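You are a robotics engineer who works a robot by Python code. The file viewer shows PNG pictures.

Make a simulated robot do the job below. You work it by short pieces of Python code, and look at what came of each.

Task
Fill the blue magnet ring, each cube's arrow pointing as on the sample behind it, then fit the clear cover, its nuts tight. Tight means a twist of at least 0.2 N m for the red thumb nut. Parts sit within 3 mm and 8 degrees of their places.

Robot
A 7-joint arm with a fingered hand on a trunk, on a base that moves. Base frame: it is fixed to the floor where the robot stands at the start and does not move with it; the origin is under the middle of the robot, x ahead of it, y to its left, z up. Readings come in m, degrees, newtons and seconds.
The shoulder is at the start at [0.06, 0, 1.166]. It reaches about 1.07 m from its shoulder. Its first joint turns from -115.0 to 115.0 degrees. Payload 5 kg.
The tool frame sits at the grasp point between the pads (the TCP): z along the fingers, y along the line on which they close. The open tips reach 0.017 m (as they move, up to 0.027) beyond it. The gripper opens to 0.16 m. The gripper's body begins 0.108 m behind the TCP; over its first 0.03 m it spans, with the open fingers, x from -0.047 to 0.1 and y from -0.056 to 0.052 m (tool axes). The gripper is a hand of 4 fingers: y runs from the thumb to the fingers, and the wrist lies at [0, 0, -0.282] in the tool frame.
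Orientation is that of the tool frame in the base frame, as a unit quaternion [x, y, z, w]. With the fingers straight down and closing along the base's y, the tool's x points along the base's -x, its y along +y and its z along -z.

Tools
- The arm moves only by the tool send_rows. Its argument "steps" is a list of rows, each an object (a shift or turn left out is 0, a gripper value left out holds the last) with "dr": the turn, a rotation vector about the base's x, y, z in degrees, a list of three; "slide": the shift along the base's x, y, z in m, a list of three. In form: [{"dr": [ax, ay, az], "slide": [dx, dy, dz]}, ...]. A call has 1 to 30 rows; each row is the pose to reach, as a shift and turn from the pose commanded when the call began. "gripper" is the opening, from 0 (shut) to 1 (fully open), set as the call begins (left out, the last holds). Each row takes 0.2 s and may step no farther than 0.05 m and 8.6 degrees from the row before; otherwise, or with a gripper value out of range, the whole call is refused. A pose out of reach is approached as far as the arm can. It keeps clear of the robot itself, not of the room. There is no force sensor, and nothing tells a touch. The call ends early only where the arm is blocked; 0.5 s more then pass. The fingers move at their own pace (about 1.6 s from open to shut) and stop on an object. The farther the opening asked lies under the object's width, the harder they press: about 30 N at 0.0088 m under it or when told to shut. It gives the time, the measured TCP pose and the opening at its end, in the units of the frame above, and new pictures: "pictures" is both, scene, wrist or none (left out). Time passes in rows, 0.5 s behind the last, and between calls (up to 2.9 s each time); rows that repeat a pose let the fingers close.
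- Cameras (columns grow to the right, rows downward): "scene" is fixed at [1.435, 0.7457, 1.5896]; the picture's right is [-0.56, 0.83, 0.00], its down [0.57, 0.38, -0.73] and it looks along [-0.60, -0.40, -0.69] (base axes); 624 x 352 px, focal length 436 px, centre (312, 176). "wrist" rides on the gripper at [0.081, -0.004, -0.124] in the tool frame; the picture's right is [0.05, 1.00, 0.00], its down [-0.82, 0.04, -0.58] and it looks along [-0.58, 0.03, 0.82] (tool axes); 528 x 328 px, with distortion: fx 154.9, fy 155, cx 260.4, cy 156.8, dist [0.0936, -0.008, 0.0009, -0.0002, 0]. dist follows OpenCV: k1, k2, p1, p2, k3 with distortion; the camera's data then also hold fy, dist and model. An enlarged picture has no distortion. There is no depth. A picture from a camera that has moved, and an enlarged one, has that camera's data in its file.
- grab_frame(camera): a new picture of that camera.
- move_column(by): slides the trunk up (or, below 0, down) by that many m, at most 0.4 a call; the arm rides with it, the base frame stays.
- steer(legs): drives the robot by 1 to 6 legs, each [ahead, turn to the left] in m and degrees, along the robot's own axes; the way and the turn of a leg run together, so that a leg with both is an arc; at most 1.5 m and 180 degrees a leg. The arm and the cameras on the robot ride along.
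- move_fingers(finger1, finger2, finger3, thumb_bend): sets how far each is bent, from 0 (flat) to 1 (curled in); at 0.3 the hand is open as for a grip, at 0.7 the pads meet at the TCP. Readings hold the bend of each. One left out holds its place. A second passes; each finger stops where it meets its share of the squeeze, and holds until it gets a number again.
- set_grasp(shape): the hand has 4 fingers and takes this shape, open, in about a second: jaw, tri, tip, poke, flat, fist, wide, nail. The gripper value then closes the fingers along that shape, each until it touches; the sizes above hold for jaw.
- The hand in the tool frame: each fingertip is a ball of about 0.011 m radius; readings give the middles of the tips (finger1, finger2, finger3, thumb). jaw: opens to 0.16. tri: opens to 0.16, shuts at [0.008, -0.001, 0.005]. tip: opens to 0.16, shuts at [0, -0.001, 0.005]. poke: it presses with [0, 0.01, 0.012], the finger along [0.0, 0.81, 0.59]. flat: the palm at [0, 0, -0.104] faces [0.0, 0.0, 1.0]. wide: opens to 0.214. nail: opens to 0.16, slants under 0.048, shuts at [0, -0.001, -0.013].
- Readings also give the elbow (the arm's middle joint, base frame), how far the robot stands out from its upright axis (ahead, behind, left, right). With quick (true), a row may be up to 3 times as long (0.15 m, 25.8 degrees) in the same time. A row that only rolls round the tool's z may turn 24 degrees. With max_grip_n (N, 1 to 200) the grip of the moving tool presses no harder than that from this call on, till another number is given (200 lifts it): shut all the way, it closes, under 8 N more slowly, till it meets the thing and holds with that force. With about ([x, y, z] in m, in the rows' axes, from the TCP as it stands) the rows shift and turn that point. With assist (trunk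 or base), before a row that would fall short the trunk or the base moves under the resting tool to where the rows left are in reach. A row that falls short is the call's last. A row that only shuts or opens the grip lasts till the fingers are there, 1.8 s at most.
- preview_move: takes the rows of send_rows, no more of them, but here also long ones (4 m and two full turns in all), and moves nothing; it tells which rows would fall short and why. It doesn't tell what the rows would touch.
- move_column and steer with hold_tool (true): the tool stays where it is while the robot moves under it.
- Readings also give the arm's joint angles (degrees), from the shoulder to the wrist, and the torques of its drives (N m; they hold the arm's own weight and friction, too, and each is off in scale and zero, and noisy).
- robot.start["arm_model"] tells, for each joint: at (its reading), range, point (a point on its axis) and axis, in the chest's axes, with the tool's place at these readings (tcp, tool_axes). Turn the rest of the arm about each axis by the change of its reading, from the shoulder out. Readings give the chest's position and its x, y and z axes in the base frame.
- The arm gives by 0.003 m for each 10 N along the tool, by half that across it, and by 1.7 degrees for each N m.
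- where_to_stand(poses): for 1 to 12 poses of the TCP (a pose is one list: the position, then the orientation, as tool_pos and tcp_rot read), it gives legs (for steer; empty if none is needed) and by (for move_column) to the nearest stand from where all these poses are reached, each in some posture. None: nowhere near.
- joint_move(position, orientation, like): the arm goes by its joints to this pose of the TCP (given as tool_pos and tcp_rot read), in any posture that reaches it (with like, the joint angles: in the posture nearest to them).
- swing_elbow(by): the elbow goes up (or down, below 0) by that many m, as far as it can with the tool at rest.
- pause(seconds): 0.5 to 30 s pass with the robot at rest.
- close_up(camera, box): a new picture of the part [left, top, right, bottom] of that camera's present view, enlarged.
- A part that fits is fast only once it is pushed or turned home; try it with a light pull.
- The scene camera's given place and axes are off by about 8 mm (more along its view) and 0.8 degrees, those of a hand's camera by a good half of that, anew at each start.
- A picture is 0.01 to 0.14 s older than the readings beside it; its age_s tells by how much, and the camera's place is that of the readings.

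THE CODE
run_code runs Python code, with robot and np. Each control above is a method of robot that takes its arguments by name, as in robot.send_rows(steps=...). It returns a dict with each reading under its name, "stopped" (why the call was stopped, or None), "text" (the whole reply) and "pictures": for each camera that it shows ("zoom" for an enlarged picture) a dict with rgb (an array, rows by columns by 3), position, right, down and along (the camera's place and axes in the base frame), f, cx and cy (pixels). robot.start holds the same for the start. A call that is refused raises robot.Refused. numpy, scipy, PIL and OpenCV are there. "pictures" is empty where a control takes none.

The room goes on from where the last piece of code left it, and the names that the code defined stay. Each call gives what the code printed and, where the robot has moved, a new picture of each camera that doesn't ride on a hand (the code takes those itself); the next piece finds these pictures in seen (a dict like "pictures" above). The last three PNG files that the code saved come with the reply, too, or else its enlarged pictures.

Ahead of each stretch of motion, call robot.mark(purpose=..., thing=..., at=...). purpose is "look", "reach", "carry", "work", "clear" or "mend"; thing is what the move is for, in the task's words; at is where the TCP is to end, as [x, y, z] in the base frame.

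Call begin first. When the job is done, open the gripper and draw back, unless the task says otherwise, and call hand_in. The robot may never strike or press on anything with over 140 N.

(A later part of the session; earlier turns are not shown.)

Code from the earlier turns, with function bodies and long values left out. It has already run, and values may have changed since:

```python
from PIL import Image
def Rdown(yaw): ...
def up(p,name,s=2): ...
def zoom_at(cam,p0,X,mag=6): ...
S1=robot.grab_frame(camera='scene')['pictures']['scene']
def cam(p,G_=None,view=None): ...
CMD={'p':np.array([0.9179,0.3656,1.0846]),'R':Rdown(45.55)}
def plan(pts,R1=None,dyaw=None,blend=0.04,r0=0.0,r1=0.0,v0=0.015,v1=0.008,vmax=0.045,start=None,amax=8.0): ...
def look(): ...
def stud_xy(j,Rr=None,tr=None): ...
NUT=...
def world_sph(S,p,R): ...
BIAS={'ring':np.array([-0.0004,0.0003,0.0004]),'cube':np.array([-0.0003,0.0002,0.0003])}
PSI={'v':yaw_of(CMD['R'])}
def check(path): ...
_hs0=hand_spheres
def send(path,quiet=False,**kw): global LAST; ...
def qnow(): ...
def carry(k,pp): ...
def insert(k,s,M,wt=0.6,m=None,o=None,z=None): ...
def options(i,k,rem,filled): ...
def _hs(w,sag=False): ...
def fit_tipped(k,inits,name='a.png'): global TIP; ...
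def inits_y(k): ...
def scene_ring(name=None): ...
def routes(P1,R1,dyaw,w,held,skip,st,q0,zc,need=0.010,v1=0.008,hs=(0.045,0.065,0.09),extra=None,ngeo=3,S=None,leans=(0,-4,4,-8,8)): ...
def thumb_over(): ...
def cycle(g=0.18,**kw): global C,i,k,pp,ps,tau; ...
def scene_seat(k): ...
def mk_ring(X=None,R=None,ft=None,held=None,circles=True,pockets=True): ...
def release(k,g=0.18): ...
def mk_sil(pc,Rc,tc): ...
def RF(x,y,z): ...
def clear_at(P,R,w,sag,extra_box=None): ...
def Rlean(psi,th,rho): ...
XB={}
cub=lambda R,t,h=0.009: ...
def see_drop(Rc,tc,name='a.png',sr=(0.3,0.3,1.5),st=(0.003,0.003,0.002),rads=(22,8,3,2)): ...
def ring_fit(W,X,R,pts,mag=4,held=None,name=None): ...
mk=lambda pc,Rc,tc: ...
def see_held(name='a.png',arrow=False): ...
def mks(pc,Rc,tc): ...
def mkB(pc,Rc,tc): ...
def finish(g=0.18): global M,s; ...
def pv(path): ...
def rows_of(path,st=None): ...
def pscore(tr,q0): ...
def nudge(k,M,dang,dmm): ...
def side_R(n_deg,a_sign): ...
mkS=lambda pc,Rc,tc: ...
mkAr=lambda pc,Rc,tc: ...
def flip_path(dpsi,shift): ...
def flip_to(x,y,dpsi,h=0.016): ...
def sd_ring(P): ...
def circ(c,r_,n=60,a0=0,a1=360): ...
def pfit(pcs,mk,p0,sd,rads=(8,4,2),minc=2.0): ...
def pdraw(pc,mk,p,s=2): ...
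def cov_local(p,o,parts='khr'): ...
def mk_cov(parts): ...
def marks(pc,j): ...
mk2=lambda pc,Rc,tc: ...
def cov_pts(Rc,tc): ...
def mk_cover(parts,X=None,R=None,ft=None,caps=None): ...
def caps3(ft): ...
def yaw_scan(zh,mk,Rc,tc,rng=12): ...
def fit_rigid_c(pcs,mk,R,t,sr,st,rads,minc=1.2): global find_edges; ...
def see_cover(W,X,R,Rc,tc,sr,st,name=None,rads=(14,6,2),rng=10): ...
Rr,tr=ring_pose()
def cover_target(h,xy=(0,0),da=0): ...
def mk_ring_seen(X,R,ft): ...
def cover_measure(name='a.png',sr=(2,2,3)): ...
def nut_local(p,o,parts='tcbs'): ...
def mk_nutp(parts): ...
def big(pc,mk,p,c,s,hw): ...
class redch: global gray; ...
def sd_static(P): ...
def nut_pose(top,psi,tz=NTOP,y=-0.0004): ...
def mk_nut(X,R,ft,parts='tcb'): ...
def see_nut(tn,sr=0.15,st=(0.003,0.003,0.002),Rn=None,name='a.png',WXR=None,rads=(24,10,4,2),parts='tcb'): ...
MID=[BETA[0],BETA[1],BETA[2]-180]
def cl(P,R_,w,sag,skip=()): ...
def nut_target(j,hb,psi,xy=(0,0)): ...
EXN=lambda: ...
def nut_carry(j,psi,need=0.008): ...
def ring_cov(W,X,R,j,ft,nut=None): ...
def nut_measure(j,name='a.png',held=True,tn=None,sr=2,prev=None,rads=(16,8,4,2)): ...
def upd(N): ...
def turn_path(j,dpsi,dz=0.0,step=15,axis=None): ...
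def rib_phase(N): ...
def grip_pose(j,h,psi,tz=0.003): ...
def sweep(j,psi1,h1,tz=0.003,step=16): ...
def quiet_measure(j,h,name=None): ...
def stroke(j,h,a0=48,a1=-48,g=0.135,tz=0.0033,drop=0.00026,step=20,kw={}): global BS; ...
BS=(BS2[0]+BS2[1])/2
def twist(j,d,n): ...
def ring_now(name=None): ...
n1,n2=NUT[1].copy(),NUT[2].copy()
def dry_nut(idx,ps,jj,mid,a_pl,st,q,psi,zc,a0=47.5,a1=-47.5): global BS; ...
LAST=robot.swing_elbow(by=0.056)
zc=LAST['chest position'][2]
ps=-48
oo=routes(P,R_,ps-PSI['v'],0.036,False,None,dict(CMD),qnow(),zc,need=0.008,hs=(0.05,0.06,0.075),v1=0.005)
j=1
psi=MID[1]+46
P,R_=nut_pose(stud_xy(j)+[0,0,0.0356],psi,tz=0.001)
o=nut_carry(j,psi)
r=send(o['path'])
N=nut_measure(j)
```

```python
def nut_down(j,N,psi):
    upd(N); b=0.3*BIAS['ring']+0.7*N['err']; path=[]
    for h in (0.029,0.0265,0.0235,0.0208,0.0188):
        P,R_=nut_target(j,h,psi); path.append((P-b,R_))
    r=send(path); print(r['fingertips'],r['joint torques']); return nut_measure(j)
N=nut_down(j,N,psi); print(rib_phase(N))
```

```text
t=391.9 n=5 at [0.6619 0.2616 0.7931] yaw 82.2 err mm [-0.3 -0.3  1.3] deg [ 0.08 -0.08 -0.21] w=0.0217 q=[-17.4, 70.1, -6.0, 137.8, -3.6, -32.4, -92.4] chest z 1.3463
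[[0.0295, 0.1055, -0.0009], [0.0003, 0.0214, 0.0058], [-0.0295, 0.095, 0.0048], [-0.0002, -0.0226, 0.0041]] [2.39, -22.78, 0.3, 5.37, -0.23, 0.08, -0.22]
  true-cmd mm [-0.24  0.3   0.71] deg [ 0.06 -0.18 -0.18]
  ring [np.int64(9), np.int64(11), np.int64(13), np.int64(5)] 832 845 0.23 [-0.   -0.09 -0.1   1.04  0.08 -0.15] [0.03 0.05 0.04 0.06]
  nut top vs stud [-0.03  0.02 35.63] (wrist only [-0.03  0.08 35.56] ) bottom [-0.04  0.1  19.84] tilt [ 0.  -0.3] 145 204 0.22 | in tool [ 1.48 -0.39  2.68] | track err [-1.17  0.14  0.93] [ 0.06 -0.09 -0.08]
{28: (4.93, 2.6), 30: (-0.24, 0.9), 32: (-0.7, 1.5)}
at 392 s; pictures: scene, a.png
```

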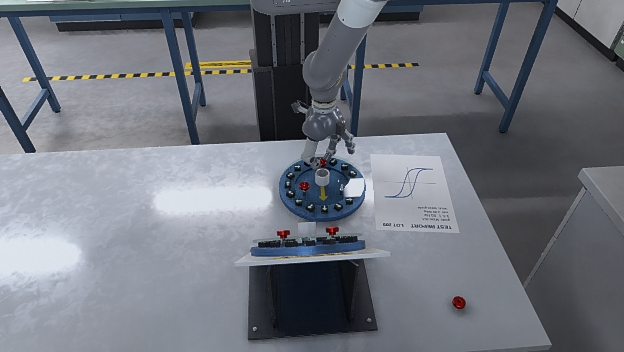

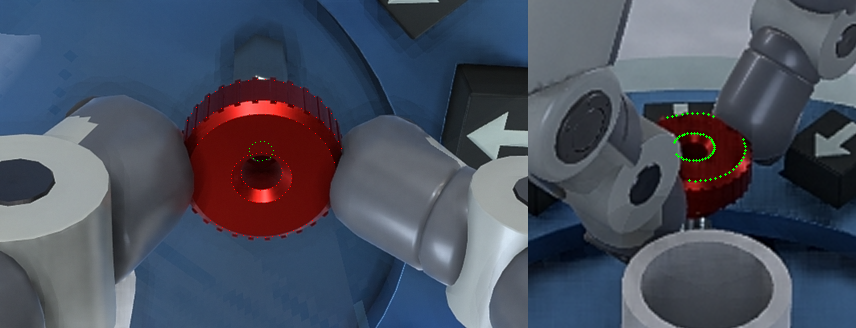

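```python
path=turn_path(j,-77,dz=-0.0002,step=15.5,axis=stud_xy(j)-N['err']*[1,1,0]*0.5-BIAS['ring']*0.5)
robot.mark(purpose='work',thing='second red thumb nut: screw it down',at=[float(v) for v in path[-1][0]])
r=send(path,quick=True); PSI['v']=psi-77; N=quiet_measure(j,0.0354); print(N['e'],N['tt']*1000,N['ph'],N['err']*1000)
STK=[N]; h=N['tn'][2]-tr[2]; BS2={0:np.array([-0.0012,0.0002,0.0001]),1:np.array([-0.0009,0.0002,0.0])}
for n_ in range(4): h=stroke(j,h,a0=48,a1=-32,g=0.125,drop=0.00022)
```

```text
t=393.3 n=5 at [0.6635 0.2604 0.7929] yaw 5.2 err mm [-0.7  0.   0.9] deg [-0.4  -0.33 -0.37] w=0.0222 q=[3.6, 70.3, 8.1, 138.0, 24.8, -33.4, -56.0] chest z 1.3438
[ 0.0233  0.011  35.3797] [ 1.6127 -0.5732  2.5438] (2.02, 22.2) [-0.9883  0.4846  0.7457]
t=397.5 h 35.44 -> 35.19 slip%12 -2.2 back -0.1 tool0 [-0.4 -0.7  4. ] tool1 [-0.4 -0.8  3.6] spare 0.02,0.24 w 0.0226 tq7 -0.32 yaw err -0.70 q [  4.  70.   9. 138.  26. -34. -55.]
t=401.8 h 35.28 -> 34.97 slip%12 4.3 back 0.1 tool0 [ 0.1 -0.5  3. ] tool1 [-0.3 -0.9  3.2] spare 0.02,0.26 w 0.0227 tq7 -0.25 yaw err -0.20 q [  4.  71.   9. 138.  26. -35. -56.]
t=405.9 h 35.01 -> 34.74 slip%12 -0.1 back 0.1 tool0 [ 0.3 -1.1  3.2] tool1 [ 0.1 -0.8  2.9] spare 0.02,0.18 w 0.0228 tq7 -0.28 yaw err -0.35 q [  4.  70.   9. 138.  26. -34. -55.]
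t=409.9 h 34.79 -> 34.52 slip%12 0.1 back 0.0 tool0 [ 0.  -0.8  3.1] tool1 [-0.2 -1.3  2.6] spare 0.02,0.23 w 0.0236 tq7 -0.25 yaw err -0.71 q [  4.  71.   9. 138.  27. -34. -55.]
at 410 s; pictures: scene, a.png
```

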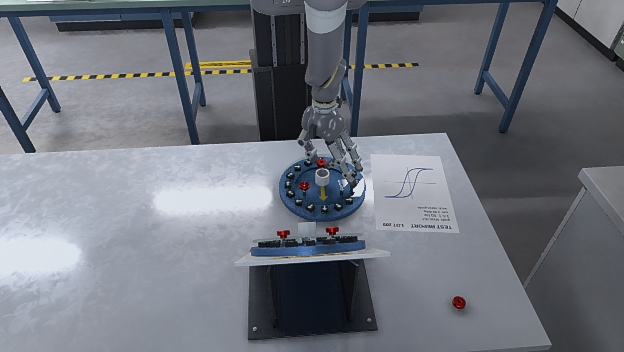

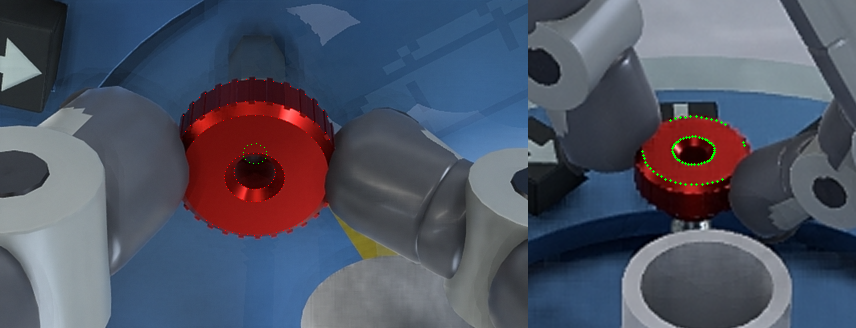

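```python
for n_ in range(14):
    h=stroke(j,h,a0=48 if h>0.0335 else 47,a1=-32,g=0.125,drop=0.00022,tz=0.0033 if h>0.0325 else 0.0035)
    if STK[-1]['h0']-0.00022<0.03178 or abs(LAST['joint torques'][6]+0.27)>0.13: break
```

```text
t=413.9 h 34.59 -> 34.32 slip%12 2.9 back -0.1 tool0 [ 0.1 -1.2  2.8] tool1 [-0.1 -1.1  2.8] spare 0.01,0.23 w 0.0231 tq7 -0.29 yaw err -0.24 q [  4.  71.   9. 138.  27. -35. -56.]
t=418.1 h 34.38 -> 34.07 slip%12 -1.2 back 0.1 tool0 [-0.  -0.9  3.7] tool1 [ 0.1 -0.5  3.5] spare 0.01,0.24 w 0.0224 tq7 -0.19 yaw err -0.87 q [  4.  71.   9. 138.  26. -34. -56.]
t=422.2 h 34.14 -> 33.90 slip%12 5.2 back -0.0 tool0 [-0.3  0.5  3.4] tool1 [-0.1 -0.4  3.6] spare 0.02,0.25 w 0.0233 tq7 -0.36 yaw err -0.61 q [  4.  71.   9. 138.  26. -35. -55.]
t=426.5 h 33.93 -> 33.66 slip%12 0.8 back -0.1 tool0 [-0.2 -0.2  3. ] tool1 [-0.  -0.7  2.7] spare 0.03,0.24 w 0.0226 tq7 -0.33 yaw err -0.49 q [  5.  72.  10. 138.  27. -35. -57.]
t=430.5 h 33.70 -> 33.43 slip%12 -3.3 back -0.1 tool0 [-0.7 -0.8  3.4] tool1 [-0.1 -1.5  3.6] spare 0.02,0.26 w 0.0239 tq7 -0.31 yaw err -0.77 q [  4.  71.   9. 138.  27. -34. -56.]
t=434.7 h 33.53 -> 33.22 slip%12 4.8 back 0.0 tool0 [-0.  -1.   2.7] tool1 [-0.  -1.2  3.6] spare 0.02,0.26 w 0.0221 tq7 -0.3 yaw err -0.10 q [  5.  71.   9. 138.  27. -35. -57.]
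t=438.7 h 33.33 -> 32.99 slip%12 -0.2 back 0.0 tool0 [ 0.7 -1.   2.7] tool1 [ 0.5 -1.2  2.8] spare 0.02,0.23 w 0.0229 tq7 -0.21 yaw err -0.14 q [  5.  71.   9. 138.  27. -35. -57.]
t=443.2 h 33.03 -> 32.83 slip%12 6.0 back 0.1 tool0 [-0.  -1.3  3.1] tool1 [ 0.5 -0.9  3.6] spare 0.02,0.25 w 0.0218 tq7 -0.3 yaw err -0.28 q [  5.  71.   9. 138.  27. -35. -57.]
t=447.5 h 32.81 -> 32.57 slip%12 0.5 back 0.1 tool0 [ 1.  -0.5  3.6] tool1 [ 0.6 -0.6  3.7] spare 0.01,0.25 w 0.022 tq7 -0.28 yaw err -0.34 q [  5.  71.   9. 138.  27. -35. -57.]
t=452.3 h 32.58 -> 32.38 slip%12 2.4 back 0.0 tool0 [-0.4 -1.3  3. ] tool1 [-0.3 -1.   3.6] spare 0.03,0.28 w 0.0228 tq7 -0.28 yaw err 0.06 q [  5.  71.   9. 138.  27. -35. -57.]
t=456.4 h 32.37 -> 32.14 slip%12 1.6 back 0.1 tool0 [-0.1 -1.2  4. ] tool1 [-0.3 -0.7  4.4] spare 0.02,0.25 w 0.0226 tq7 -0.29 yaw err -0.50 q [  4.  71.   9. 138.  27. -35. -57.]
t=460.9 h 32.20 -> 31.90 slip%12 -2.9 back 0.1 tool0 [-0.5 -1.   3.6] tool1 [-0.4 -0.7  4. ] spare 0.02,0.27 w 0.0238 tq7 -0.27 yaw err -0.45 q [  5.  71.   9. 138.  27. -35. -57.]
t=465.6 h 31.96 -> 31.74 slip%12 5.6 back 0.0 tool0 [-0.8 -0.4  3.6] tool1 [-0.1 -0.2  4. ] spare 0.03,0.26 w 0.0227 tq7 -0.31 yaw err -0.62 q [  5.  71.  10. 138.  28. -35. -58.]
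at 466 s; pictures: scene, a.png
```

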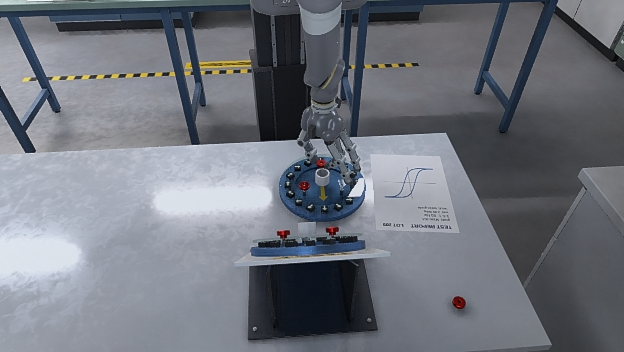

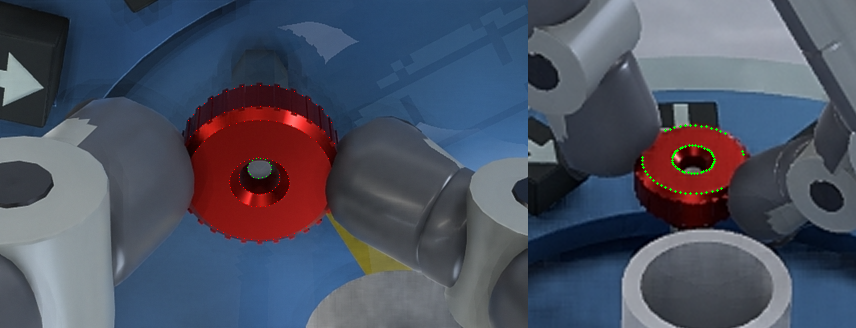

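```python
h=stroke(j,h,a0=47,a1=-32,g=0.125,drop=0.0002,tz=0.0034)
def firm(j,a0,h):
    global BS
    BS=(BS2[0]+BS2[1])/2
    r=send([(CMD['p'],CMD['R'])]+sweep(j,MID[j]+a0,h,0.0029,step=24.1),quick=True,gripper=0.21,quiet=True); PSI['v']=MID[j]+a0
    Na=quiet_measure(j,h); print('open',Na['e'].round(2),(Na['tt']*1000).round(2),Na['ph'],r['joint torques'])
    robot.mark(purpose='work',thing='red thumb nut: tighten it',at=[float(v) for v in CMD['p']])
    r=send([(CMD['p'],CMD['R'])],gripper=0.0,max_grip_n=200,quiet=True)
    Nb=quiet_measure(j,h,'a.png'); print('shut',Nb['e'].round(2),(Nb['tt']*1000).round(2),Nb['ph'],r['joint torques'],np.degrees((Nb['Rt']*CMD['R'].inv()).as_rotvec()).round(2)); return Nb
Nb=firm(j,38,0.03155); Nc=twist(j,14,6)
```

```text
t=469.8 h 31.77 -> 31.56 slip%12 -0.5 back -0.0 tool0 [ 0.1 -0.1  2.2] tool1 [ 0.2 -1.1  3. ] spare 0.02,0.23 w 0.0238 tq7 -0.28 yaw err -0.05 q [  5.  71.   9. 138.  27. -35. -57.]
open [-0.02  0.03 31.64] [-0.14 -0.89  3.19] (-0.75, 14.1) [2.71, -23.15, 0.82, 5.82, -0.23, 0.12, -0.26]
shut [-0.05  0.05 31.59] [-0.01 -0.96  2.88] (1.89, 13.7) [2.73, -23.19, 0.51, 5.44, -0.51, 0.22, -0.28] [ 0.14 -0.11  0.14]
t 475.0 tips [0.0006, 0.0199, 0.0049] [0.0003, -0.0232, 0.0032] spare 0.22 
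  torques [3.01, -24.13, 0.59, 5.51, -0.45, 0.15, -0.24] ribs (2.82, 13.9) h [-0.05  0.03 31.56] tool [-0.08 -0.74  2.58] ang err [-0.   -0.04  0.12] [-0.2  -0.11 -0.02] ring yaw -0.14
at 475 s; pictures: scene, a.png
```

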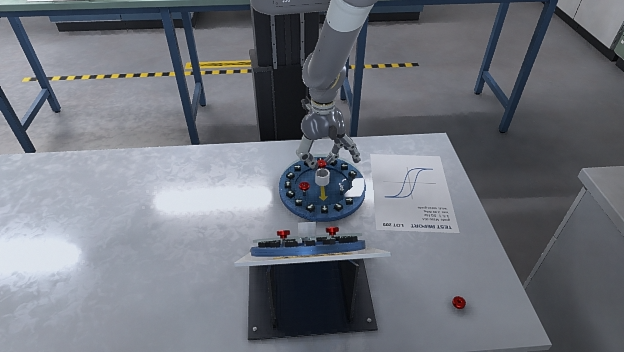

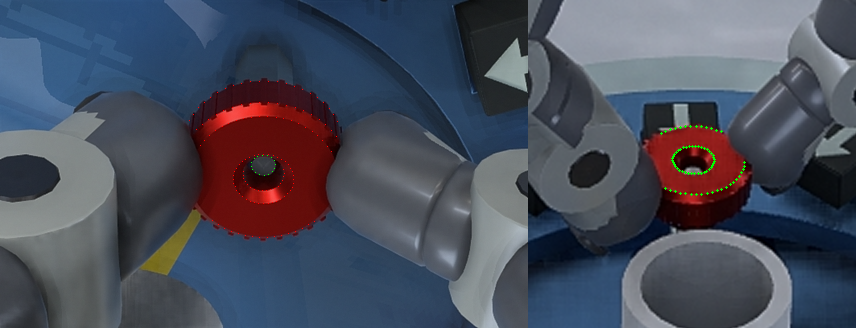

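```python
Nd=twist(j,20,4)
if LAST['joint torques'][6]<-0.05: Ne=twist(j,17,4)
print(PSI['v']-MID[j])
```

```text
t 476.2 tips [0.0006, 0.0199, 0.0049] [0.0003, -0.0232, 0.0032] spare 0.22 
  torques [2.42, -24.96, 2.96, 4.72, -0.21, -0.11, -0.22] ribs (-4.15, 23.1) h [-0.06  0.07 31.47] tool [ 0.01 -0.78  2.6 ] ang err [-0.08 -0.23  0.15] [-0.07 -0.15  0.06] ring yaw -0.2
t 477.8 tips [0.0006, 0.0199, 0.0049] [0.0003, -0.0232, 0.0032] spare 0.22 
  torques [1.82, -24.11, 3.86, 5.55, -0.32, 0.15, -0.19] ribs (5.58, 30.5) h [-0.    0.03 31.49] tool [ 0.5  -0.75  2.78] ang err [0.05 0.01 0.1 ] [0.11 0.02 0.13] ring yaw 0.07
-13.0
at 478 s; pictures: scene, a.png
```

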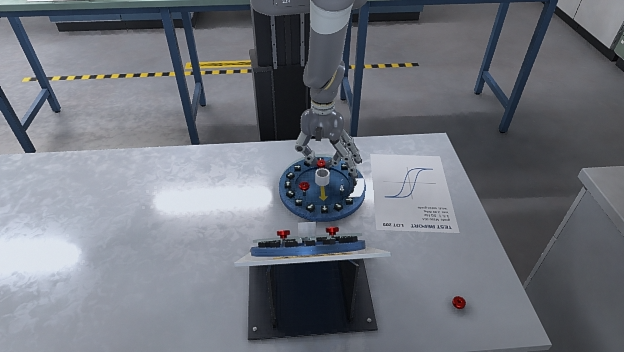

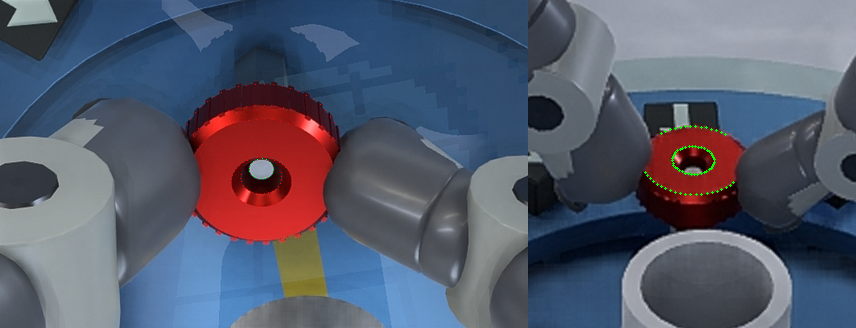

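```python
Nf=twist(j,18,4); print(PSI['v']-MID[j])
```

```text
t 478.9 tips [0.0006, 0.0199, 0.0049] [0.0003, -0.0232, 0.0032] spare 0.22 
  torques [1.9, -24.34, 6.67, 5.05, -0.59, 0.11, -0.14] ribs (3.73, 23.9) h [ 0.01  0.01 31.48] tool [ 0.57 -0.92  2.63] ang err [-0.21 -0.1   0.55] [-0.22 -0.12  0.43] ring yaw -0.02
-31.0
at 479 s; pictures: scene, a.png
```

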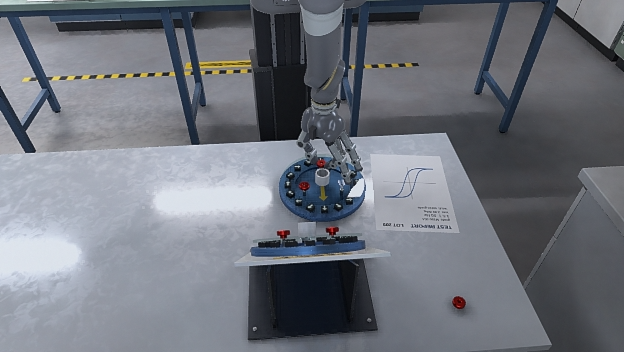

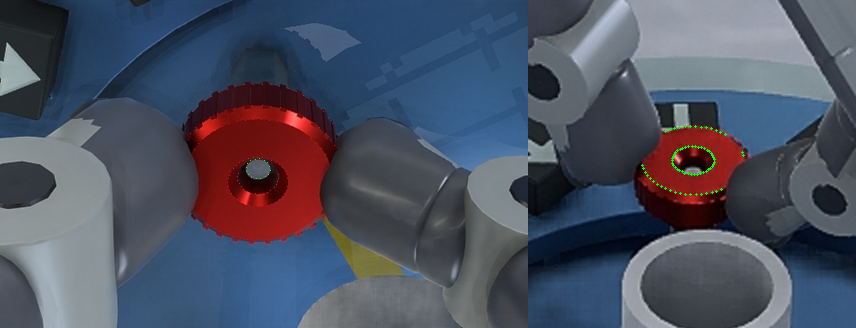

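```python
Nb=firm(j,40,0.03145); Nc=twist(j,32,7)
if LAST['joint torques'][6]<0.0: Nd=twist(j,20,4)
print(PSI['v']-MID[j])
```

```text
open [-0.01  0.03 31.61] [ 0.44 -0.72  3.22] (4.39, 15.4) [2.29, -23.54, 0.82, 5.57, -0.41, 0.04, -0.28]
shut [-0.04  0.06 31.42] [ 0.53 -0.63  3.09] (4.84, 14.0) [2.3, -22.0, 1.53, 6.36, -0.69, 0.5, -0.35] [ 0.25 -0.04  0.01]
t 484.4 tips [-0.0001, 0.0203, 0.005] [0.0, -0.0233, 0.0044] spare 0.26 
  torques [2.58, -23.0, 2.71, 5.75, -0.13, 0.36, -0.04] ribs (-0.32, 21.4) h [-0.06  0.02 31.41] tool [-0.17 -0.84  2.92] ang err [ 0.07 -0.06  0.53] [ 0.04 -0.11  0.59] ring yaw -0.02
t 485.7 tips [0.0, 0.019, 0.005] [0.0, -0.0233, 0.0044] spare 0.26 
  torques [1.42, -19.92, 7.11, 8.37, -0.72, 1.28, -0.11] ribs (4.22, 26.8) h [-0.01  0.03 31.44] tool [ 4.01 -1.19  3.23] ang err [ 0.08 -0.32  0.33] [ 0.18 -0.31  0.3 ] ring yaw -0.16
-12.0
at 486 s; pictures: scene, a.png
```

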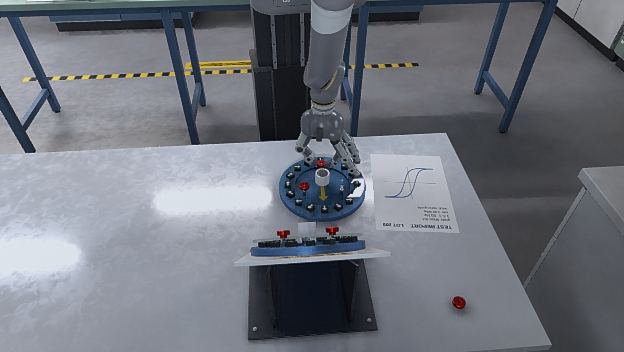

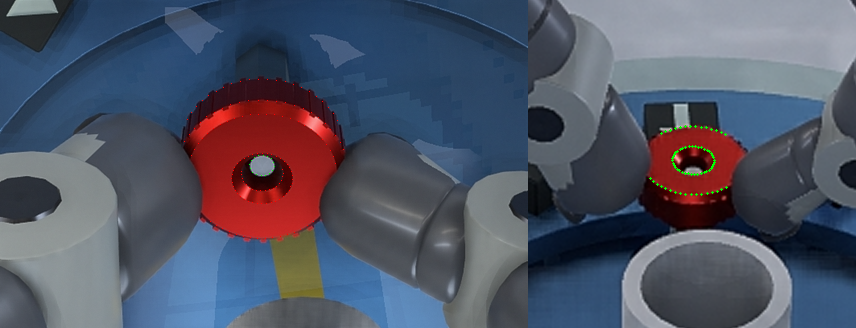

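```python
def tri_spheres(side,w,f_y):
    S=_hs0(w,False); keep=~((np.abs(np.abs(S[:,0])-0.03)<1e-6)&(S[:,0]*side>0)&(S[:,1]>0.03)&(S[:,2]>-0.11)); S=S[keep]
    F=_hs0(2*(f_y-0.0105),False)[:16].copy(); F[:,0]+=0.03*side; return np.r_[S,F]
def tri_pose(j,h,psi,side,c=0.0105,tz=0.0032):
    R_=Rdown(psi); return stud_xy(j)+[0,0,h]-R_.apply([side*c,-0.0008,tz]),R_
for a in (35,30,25,20,0,-20,-25,-30):
    P,R_=tri_pose(1,0.0314,MID[1]+a,1); out={}
    for w,fy in ((0.030,0.013),(0.018,0.013),(0.030,0.04),(0.030,0.07),(0.030,0.1)):
        S=tri_spheres(1,w,fy); Q,r_=world_sph(S,P,R_)
        for k_,v in sd_static(Q).items():
            if k_ not in('cover','stud1'): out[k_]=min(out.get(k_,9),(v-r_).min())
    print(a,{k_:round(v*1000,1) for k_,v in out.items() if v<0.012})
```

```text
35 {'knob': np.float64(0.1)}
30 {'knob': np.float64(2.6)}
25 {'knob': np.float64(5.3)}
20 {'knob': np.float64(8.1)}
0 {}
-20 {'knob': np.float64(11.3)}
-25 {'knob': np.float64(7.7)}
-30 {'knob': np.float64(4.1)}
at 486 s; pictures: none, as the robot has not moved
```

```python
def tri_grip(j,a,side,h=0.0314):
    global LAST
    P1,R1=tri_pose(j,h,MID[j]+a,side); P1=P1-BS; path=[(CMD['p'],CMD['R'])]+plan([P1],R1,MID[j]+a-PSI['v'],v0=0.004,v1=0.003,vmax=0.005,amax=16)
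    robot.mark(purpose='work',thing='red thumb nut: tighten it with three digits',at=[float(v) for v in P1])
    r=send(path,quick=True,gripper=0.21,max_grip_n=200); PSI['v']=MID[j]+a
    Na=quiet_measure(j,h,'a.png'); print('open',Na['e'].round(2),(Na['tt']*1000).round(2),Na['ph'],r['joint torques'],r['fingertips']); return Na
Na=tri_grip(j,22,1)
```

```text
t=487.8 n=4 at [0.6669 0.2693 0.7904] yaw 58.2 err mm [-1.6  1.6 -0. ] deg [0.04 0.16 0.07] w=0.0334 q=[-9.5, 69.9, -0.4, 136.5, 7.1, -30.5, -84.8] chest z 1.3467
open [-0.04  0.04 31.57] [10.44 -2.37  3.39] (4.44, 16.2) [2.13, -22.78, 1.55, 4.92, -0.24, 0.05, -0.27] [[0.0302, 0.1257, -0.0154], [0.0, 0.0268, 0.0062], [-0.0302, 0.1246, -0.0134], [0.0003, -0.029, 0.0033]]
at 488 s; pictures: scene, a.png
```

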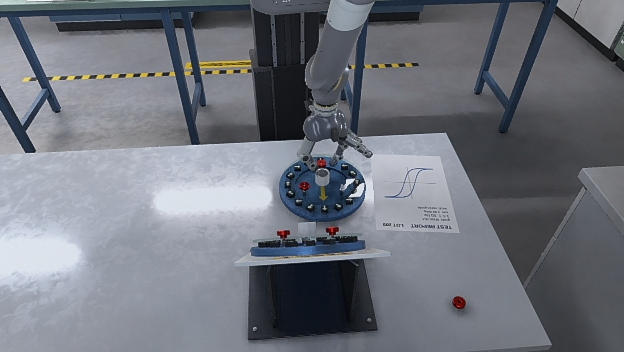

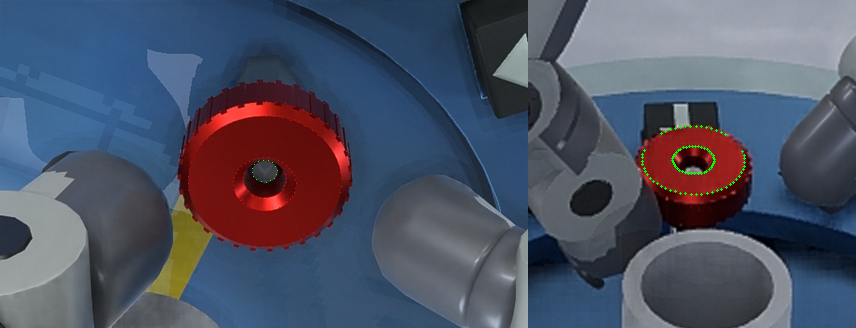

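```python
LAST=robot.move_fingers(finger1=0.66); print(LAST['time'],LAST['bend'],LAST['fingertips'],LAST['stopped'])
W,X,R=look(); z=zoom_at('wrist',cam(W),stud_xy(j)+[0,0,0.028],4); up(z,'b.png',2)
```

```text
489.0 [0.37, 0.62, 0.02, 0.62] [[0.0305, 0.076, 0.0116], [0.0, 0.0268, 0.0062], [-0.0302, 0.1246, -0.0134], [0.0003, -0.029, 0.0033]] None
  true-cmd mm [-1.44  1.07  0.22] deg [-0.03  0.04 -0.23]
at 489 s; pictures: scene, b.png
```

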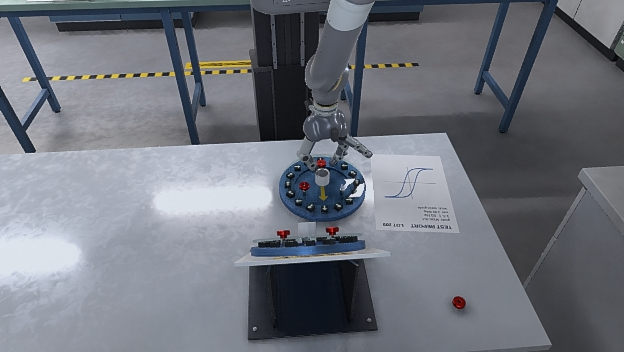

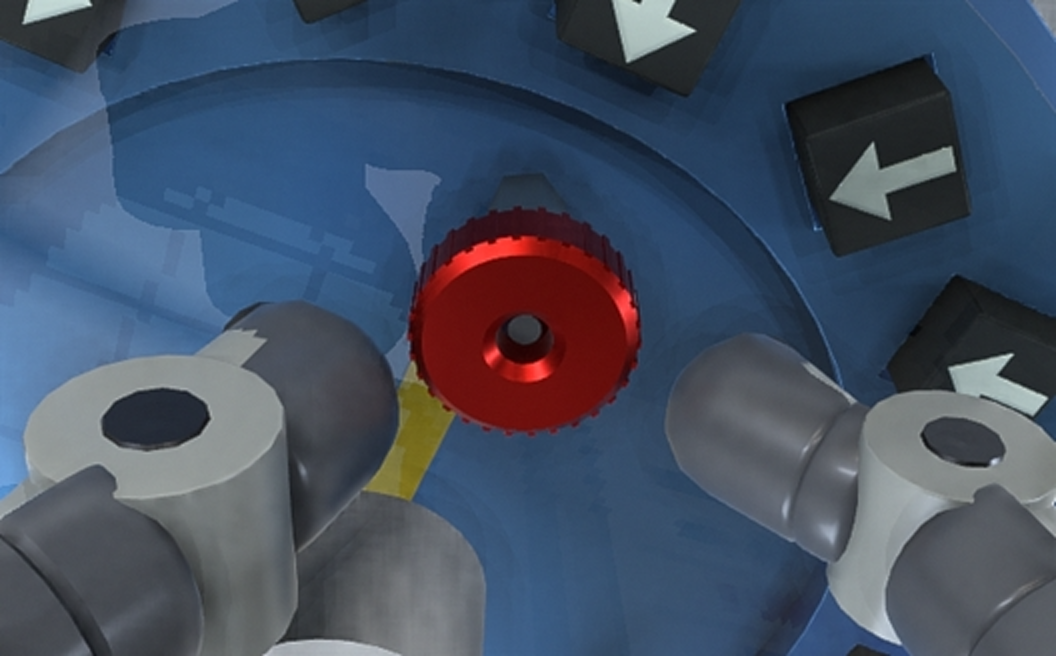

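```python
import inspect
r=robot.grab_frame(camera='wrist')
print({k:v for k,v in r.items() if k not in('pictures','text')})
Image.fromarray(r['pictures']['wrist']['rgb']).resize((1056,656),Image.LANCZOS).save('w.png')
s=robot.grab_frame(camera='scene')
Image.fromarray(s['pictures']['scene']['rgb']).resize((1248,704),Image.LANCZOS).save('s.png')
z=zoom_at('scene',cam(S1),stud_xy(1)+[0,0,0.03],4)
Image.fromarray(z['rgb']).save('z.png')
```

```text
{'stopped': None, 'taken': ''}
at 489 s; pictures: w.png, s.png, z.png
```

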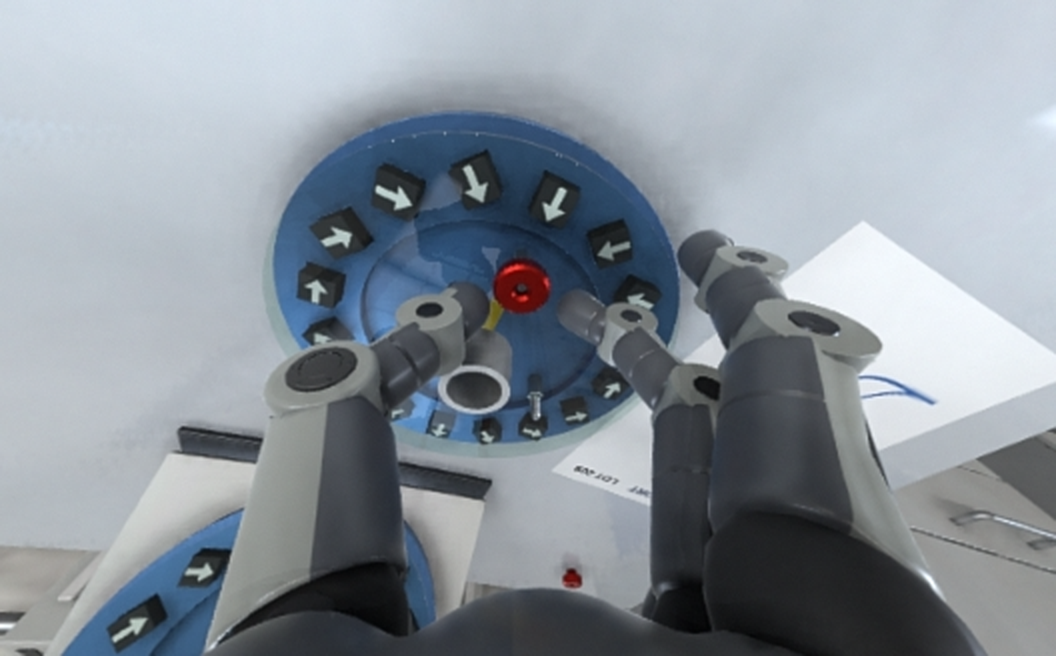

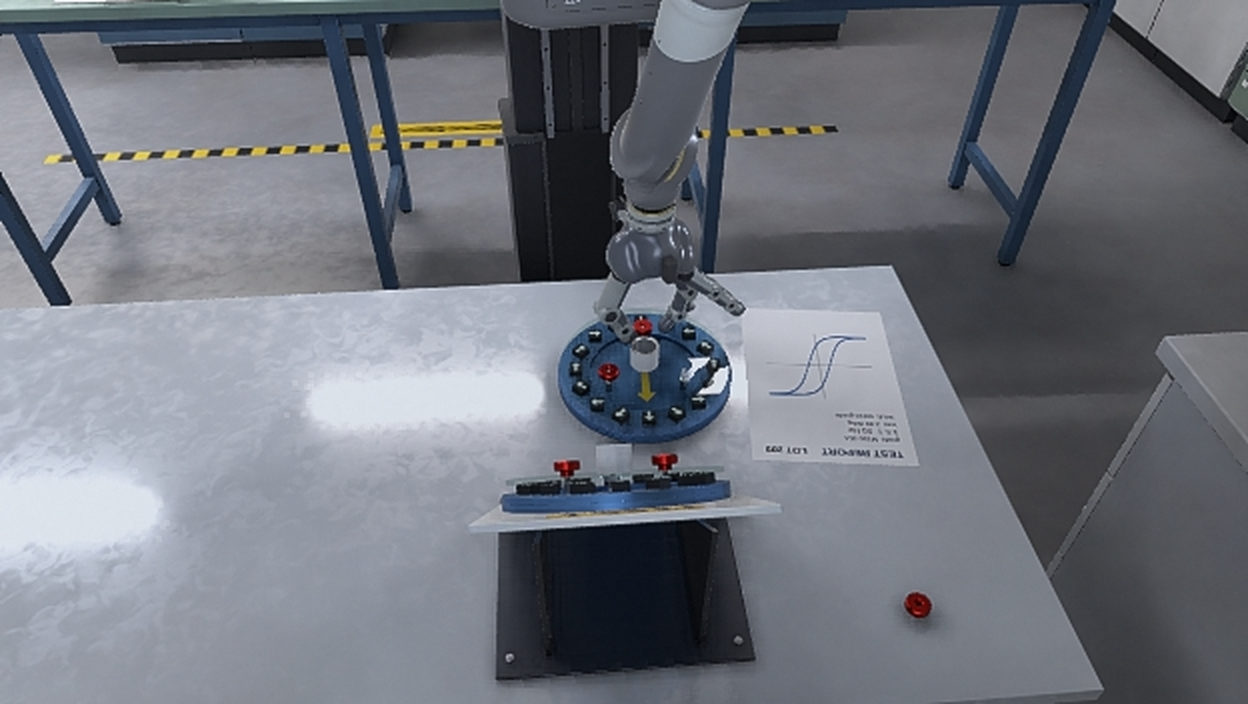

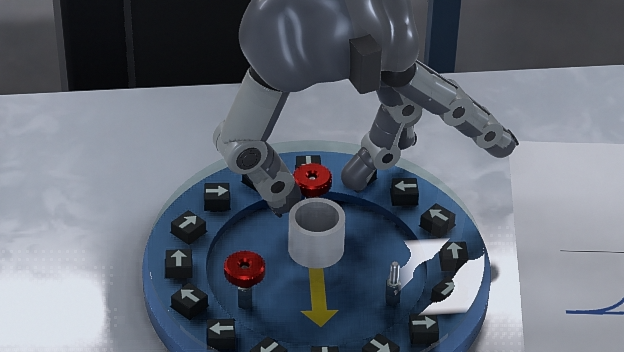

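```python
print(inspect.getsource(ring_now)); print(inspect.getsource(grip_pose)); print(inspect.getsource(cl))
tip=CMD['p']+CMD['R'].apply([0.0305,0.076,0.0116]); d=Rr.T@(tip-tr); print('tip in ring',d,np.hypot(*d[:2]))
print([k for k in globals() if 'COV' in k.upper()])
print(LAST['fingertips'],LAST['bend'])
print(ring_now())
```

```text
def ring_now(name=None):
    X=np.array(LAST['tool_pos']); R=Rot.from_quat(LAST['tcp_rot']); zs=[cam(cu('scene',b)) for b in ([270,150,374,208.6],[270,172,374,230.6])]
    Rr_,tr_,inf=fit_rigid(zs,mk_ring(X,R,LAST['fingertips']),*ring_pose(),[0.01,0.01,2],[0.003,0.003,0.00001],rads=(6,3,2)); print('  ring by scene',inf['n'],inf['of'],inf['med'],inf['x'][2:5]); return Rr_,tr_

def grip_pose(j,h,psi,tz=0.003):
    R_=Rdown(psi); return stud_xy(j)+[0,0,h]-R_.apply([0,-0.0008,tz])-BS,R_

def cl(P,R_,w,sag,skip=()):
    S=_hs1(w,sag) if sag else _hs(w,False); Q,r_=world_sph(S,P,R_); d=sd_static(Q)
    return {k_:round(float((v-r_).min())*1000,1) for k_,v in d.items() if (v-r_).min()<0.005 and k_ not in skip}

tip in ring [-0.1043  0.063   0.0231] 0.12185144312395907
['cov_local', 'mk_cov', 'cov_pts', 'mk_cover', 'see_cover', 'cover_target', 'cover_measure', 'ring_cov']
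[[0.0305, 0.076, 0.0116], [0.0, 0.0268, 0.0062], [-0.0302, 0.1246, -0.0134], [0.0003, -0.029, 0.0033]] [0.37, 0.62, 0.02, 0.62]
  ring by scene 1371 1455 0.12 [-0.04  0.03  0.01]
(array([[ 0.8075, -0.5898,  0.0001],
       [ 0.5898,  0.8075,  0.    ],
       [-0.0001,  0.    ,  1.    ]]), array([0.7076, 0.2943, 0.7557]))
at 489 s; pictures: 2016_zoom.png, 2017_zoom.png
```

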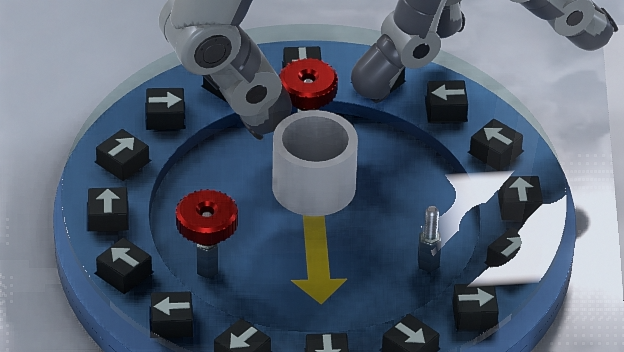

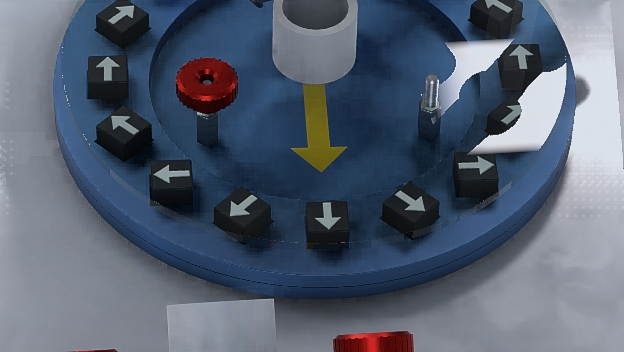

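```python
P0=CMD['p'].copy()
robot.mark(purpose='mend',thing='red thumb nut: lift the third digit over the cover rim',at=[float(v) for v in P0+[0,0,0.010]])
r=send([(P0+[0,0,0.005],CMD['R']),(P0+[0,0,0.010],CMD['R'])]); print(r['fingertips'],r['bend'])
N=quiet_measure(1,0.0314,'a.png'); print(N['e'],N['tt'],N['ph'])
r=robot.grab_frame(camera='wrist'); up(r['pictures']['wrist'],'w.png')
```

```text
t=489.8 n=2 at [0.6669 0.2693 0.8004] yaw 58.2 err mm [-0.8 -0.1 -0.9] deg [-0.16  0.04 -0.28] w=0.0655 q=[-9.4, 68.4, -0.4, 137.5, 6.8, -29.9, -84.8] chest z 1.3468
[[0.0304, 0.0444, 0.0152], [0.0, 0.0268, 0.0062], [-0.0302, 0.1246, -0.0134], [0.0003, -0.029, 0.0033]] [0.51, 0.62, 0.02, 0.62]
[-0.0634  0.0345 31.5466] [ 0.0109 -0.0012  0.0126] (4.47, 13.3)
at 490 s; pictures: scene, a.png, w.png
```

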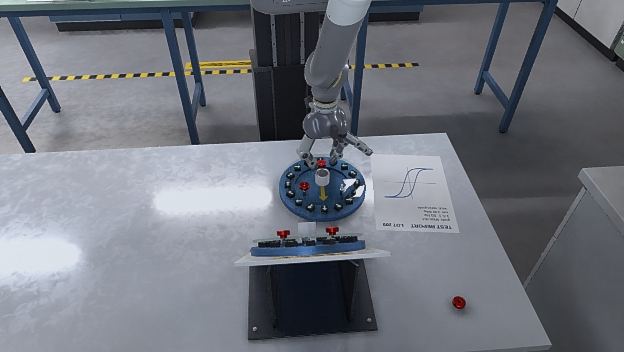

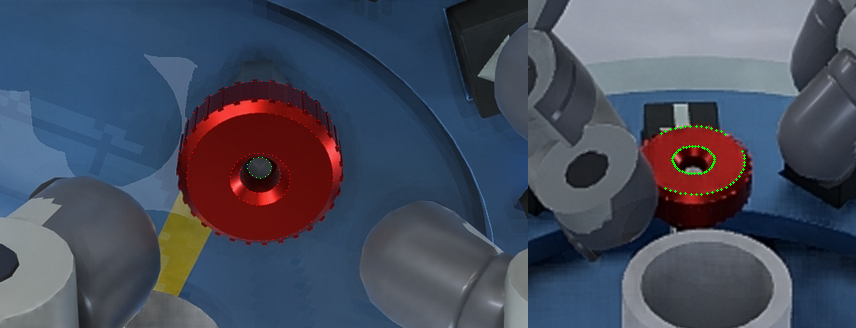

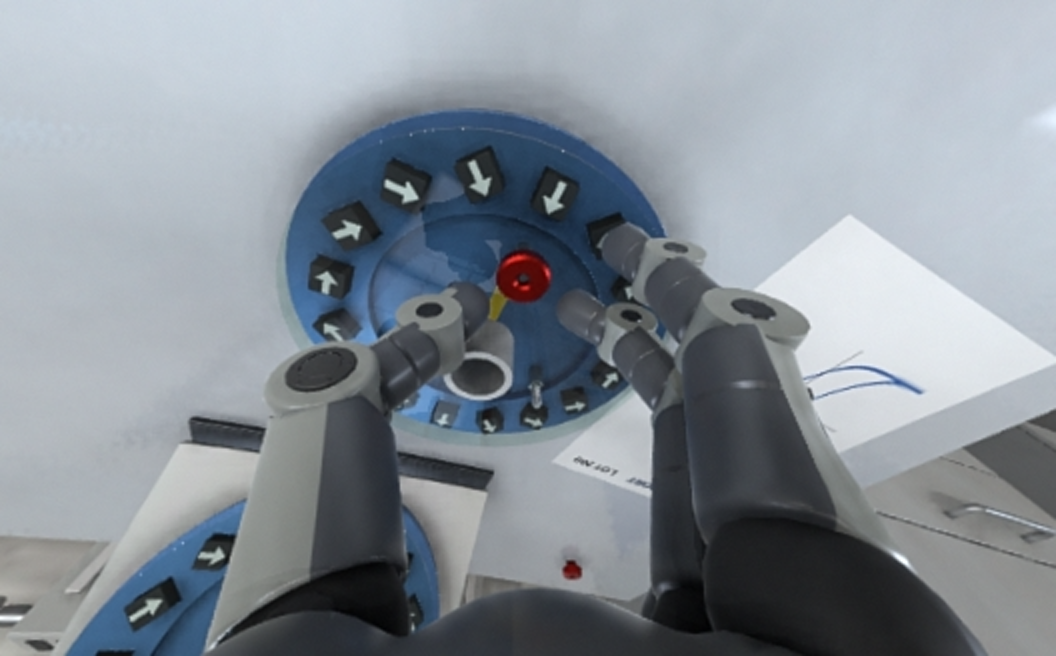

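```python
r=robot.pause(seconds=0.5); LAST=r; print(r['time'],r['fingertips'],r['bend'],r['joint torques'])
r=robot.grab_frame(camera='wrist'); up(r['pictures']['wrist'],'w.png')
```

```text
490.3 [[0.0304, 0.0444, 0.0152], [0.0, 0.0268, 0.0062], [-0.0302, 0.1246, -0.0134], [0.0003, -0.029, 0.0033]] [0.51, 0.62, 0.02, 0.62] [2.13, -23.08, 1.51, 4.86, -0.19, 0.15, -0.29]
at 490 s; pictures: scene, w.png
```

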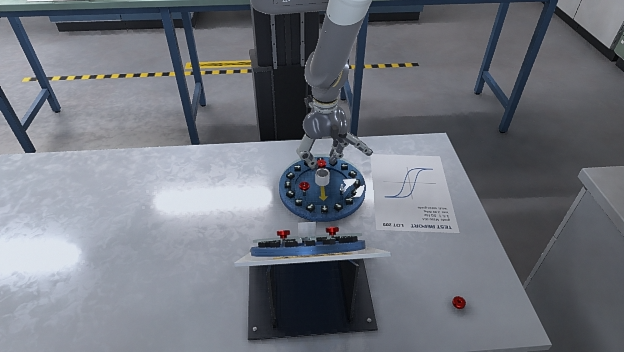

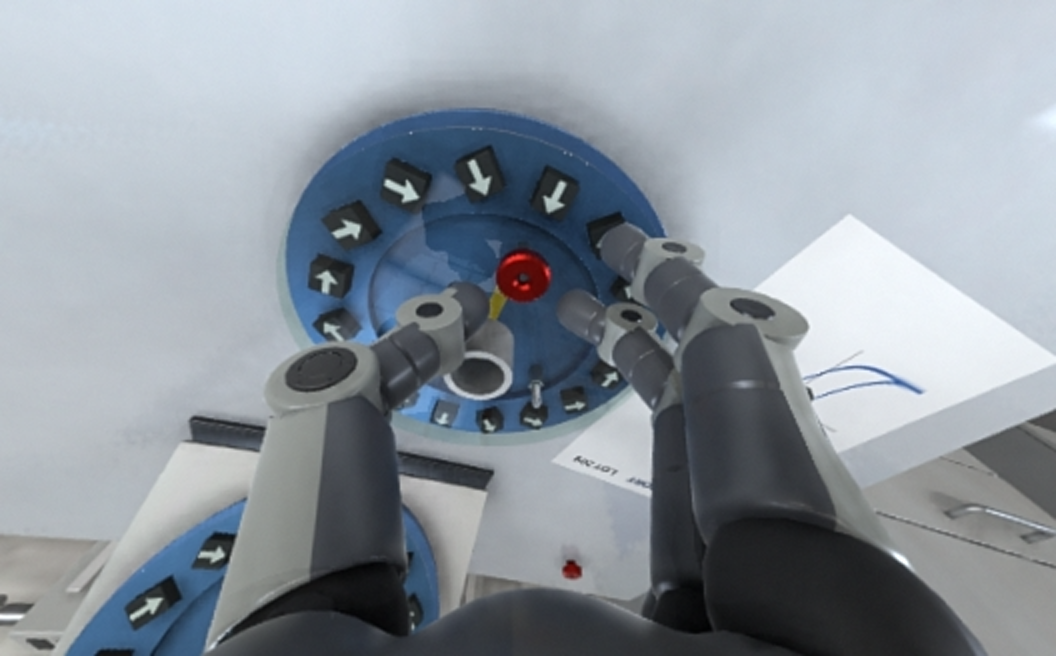

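```python
robot.mark(purpose='work',thing='red thumb nut: bring the third digit in to tighten it',at=[float(v) for v in P0])
r=robot.move_fingers(finger1=0.65); LAST=r; print(r['time'],r['fingertips'],r['bend'],r['joint torques'])
r=robot.grab_frame(camera='wrist'); up(r['pictures']['wrist'],'w.png')
```

```text
491.6 [[0.0298, 0.0214, 0.0075], [0.0, 0.0268, 0.0062], [-0.0302, 0.1246, -0.0134], [0.0003, -0.029, 0.0033]] [0.65, 0.62, 0.02, 0.62] [2.68, -23.61, 1.65, 4.84, -0.24, 0.18, -0.23]
at 492 s; pictures: scene, w.png
```

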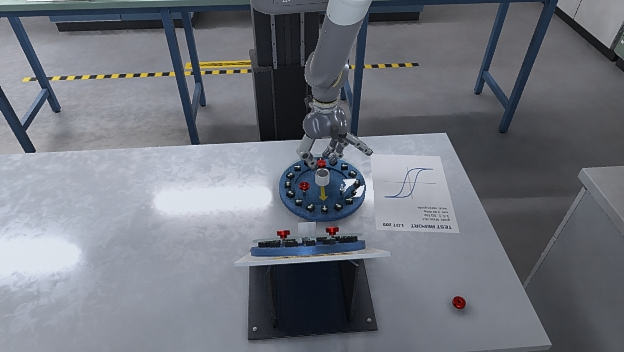

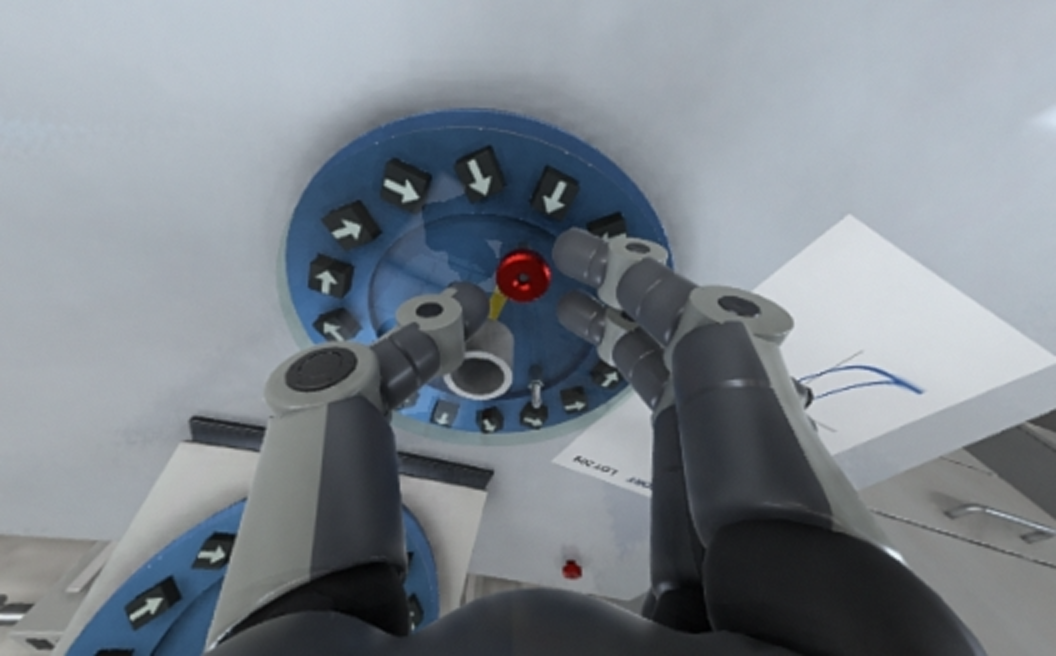

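```python
r=send([(P0+[0,0,0.005],CMD['R']),(P0+[0,0,0.0003],CMD['R'])]); print(r['fingertips'],r['bend'],r['joint torques'])
N=quiet_measure(1,0.0314); print(N['e'],N['tt'],N['ph'])
r=robot.move_fingers(finger1=0.76,finger2=0.76,thumb_bend=0.76); LAST=r; print(r['time'],r['fingertips'],r['bend'],r['joint torques'])
N=quiet_measure(1,0.0314,'a.png'); print(N['e'],N['tt'],N['ph'],np.degrees((N['Rt']*CMD['R'].inv()).as_rotvec()).round(2))
r=robot.grab_frame(camera='wrist'); up(r['pictures']['wrist'],'w.png')
```

```text
t=492.4 n=2 at [0.6669 0.2693 0.7907] yaw 58.2 err mm [-2.3 -0.3 -0.9] deg [-0.1  -0.06 -0.28] w=0.0432 q=[-9.7, 70.1, -0.5, 136.4, 7.2, -30.7, -84.4] chest z 1.3468
[[0.0301, 0.0211, 0.0058], [0.0, 0.0268, 0.0062], [-0.0302, 0.1246, -0.0134], [0.0003, -0.029, 0.0033]] [0.65, 0.62, 0.02, 0.62] [2.5, -22.88, 1.33, 4.92, -0.3, 0.07, -0.31]
[-0.039   0.0286 31.5693] [ 0.0099 -0.0021  0.0026] (4.49, 14.4)
493.5 [[0.0296, 0.0021, -0.002], [0.0007, 0.0186, 0.0046], [-0.0302, 0.1246, -0.0134], [-0.0005, -0.02, 0.0039]] [0.75, 0.66, 0.02, 0.66] [1.93, -22.44, 4.36, 5.39, -1.2, 0.31, -0.35]
[-0.0503 -0.0079 31.4387] [ 0.0101 -0.0002  0.0031] (4.78, 9.7) [-0.16 -0.12 -0.37]
at 494 s; pictures: scene, a.png, w.png
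```

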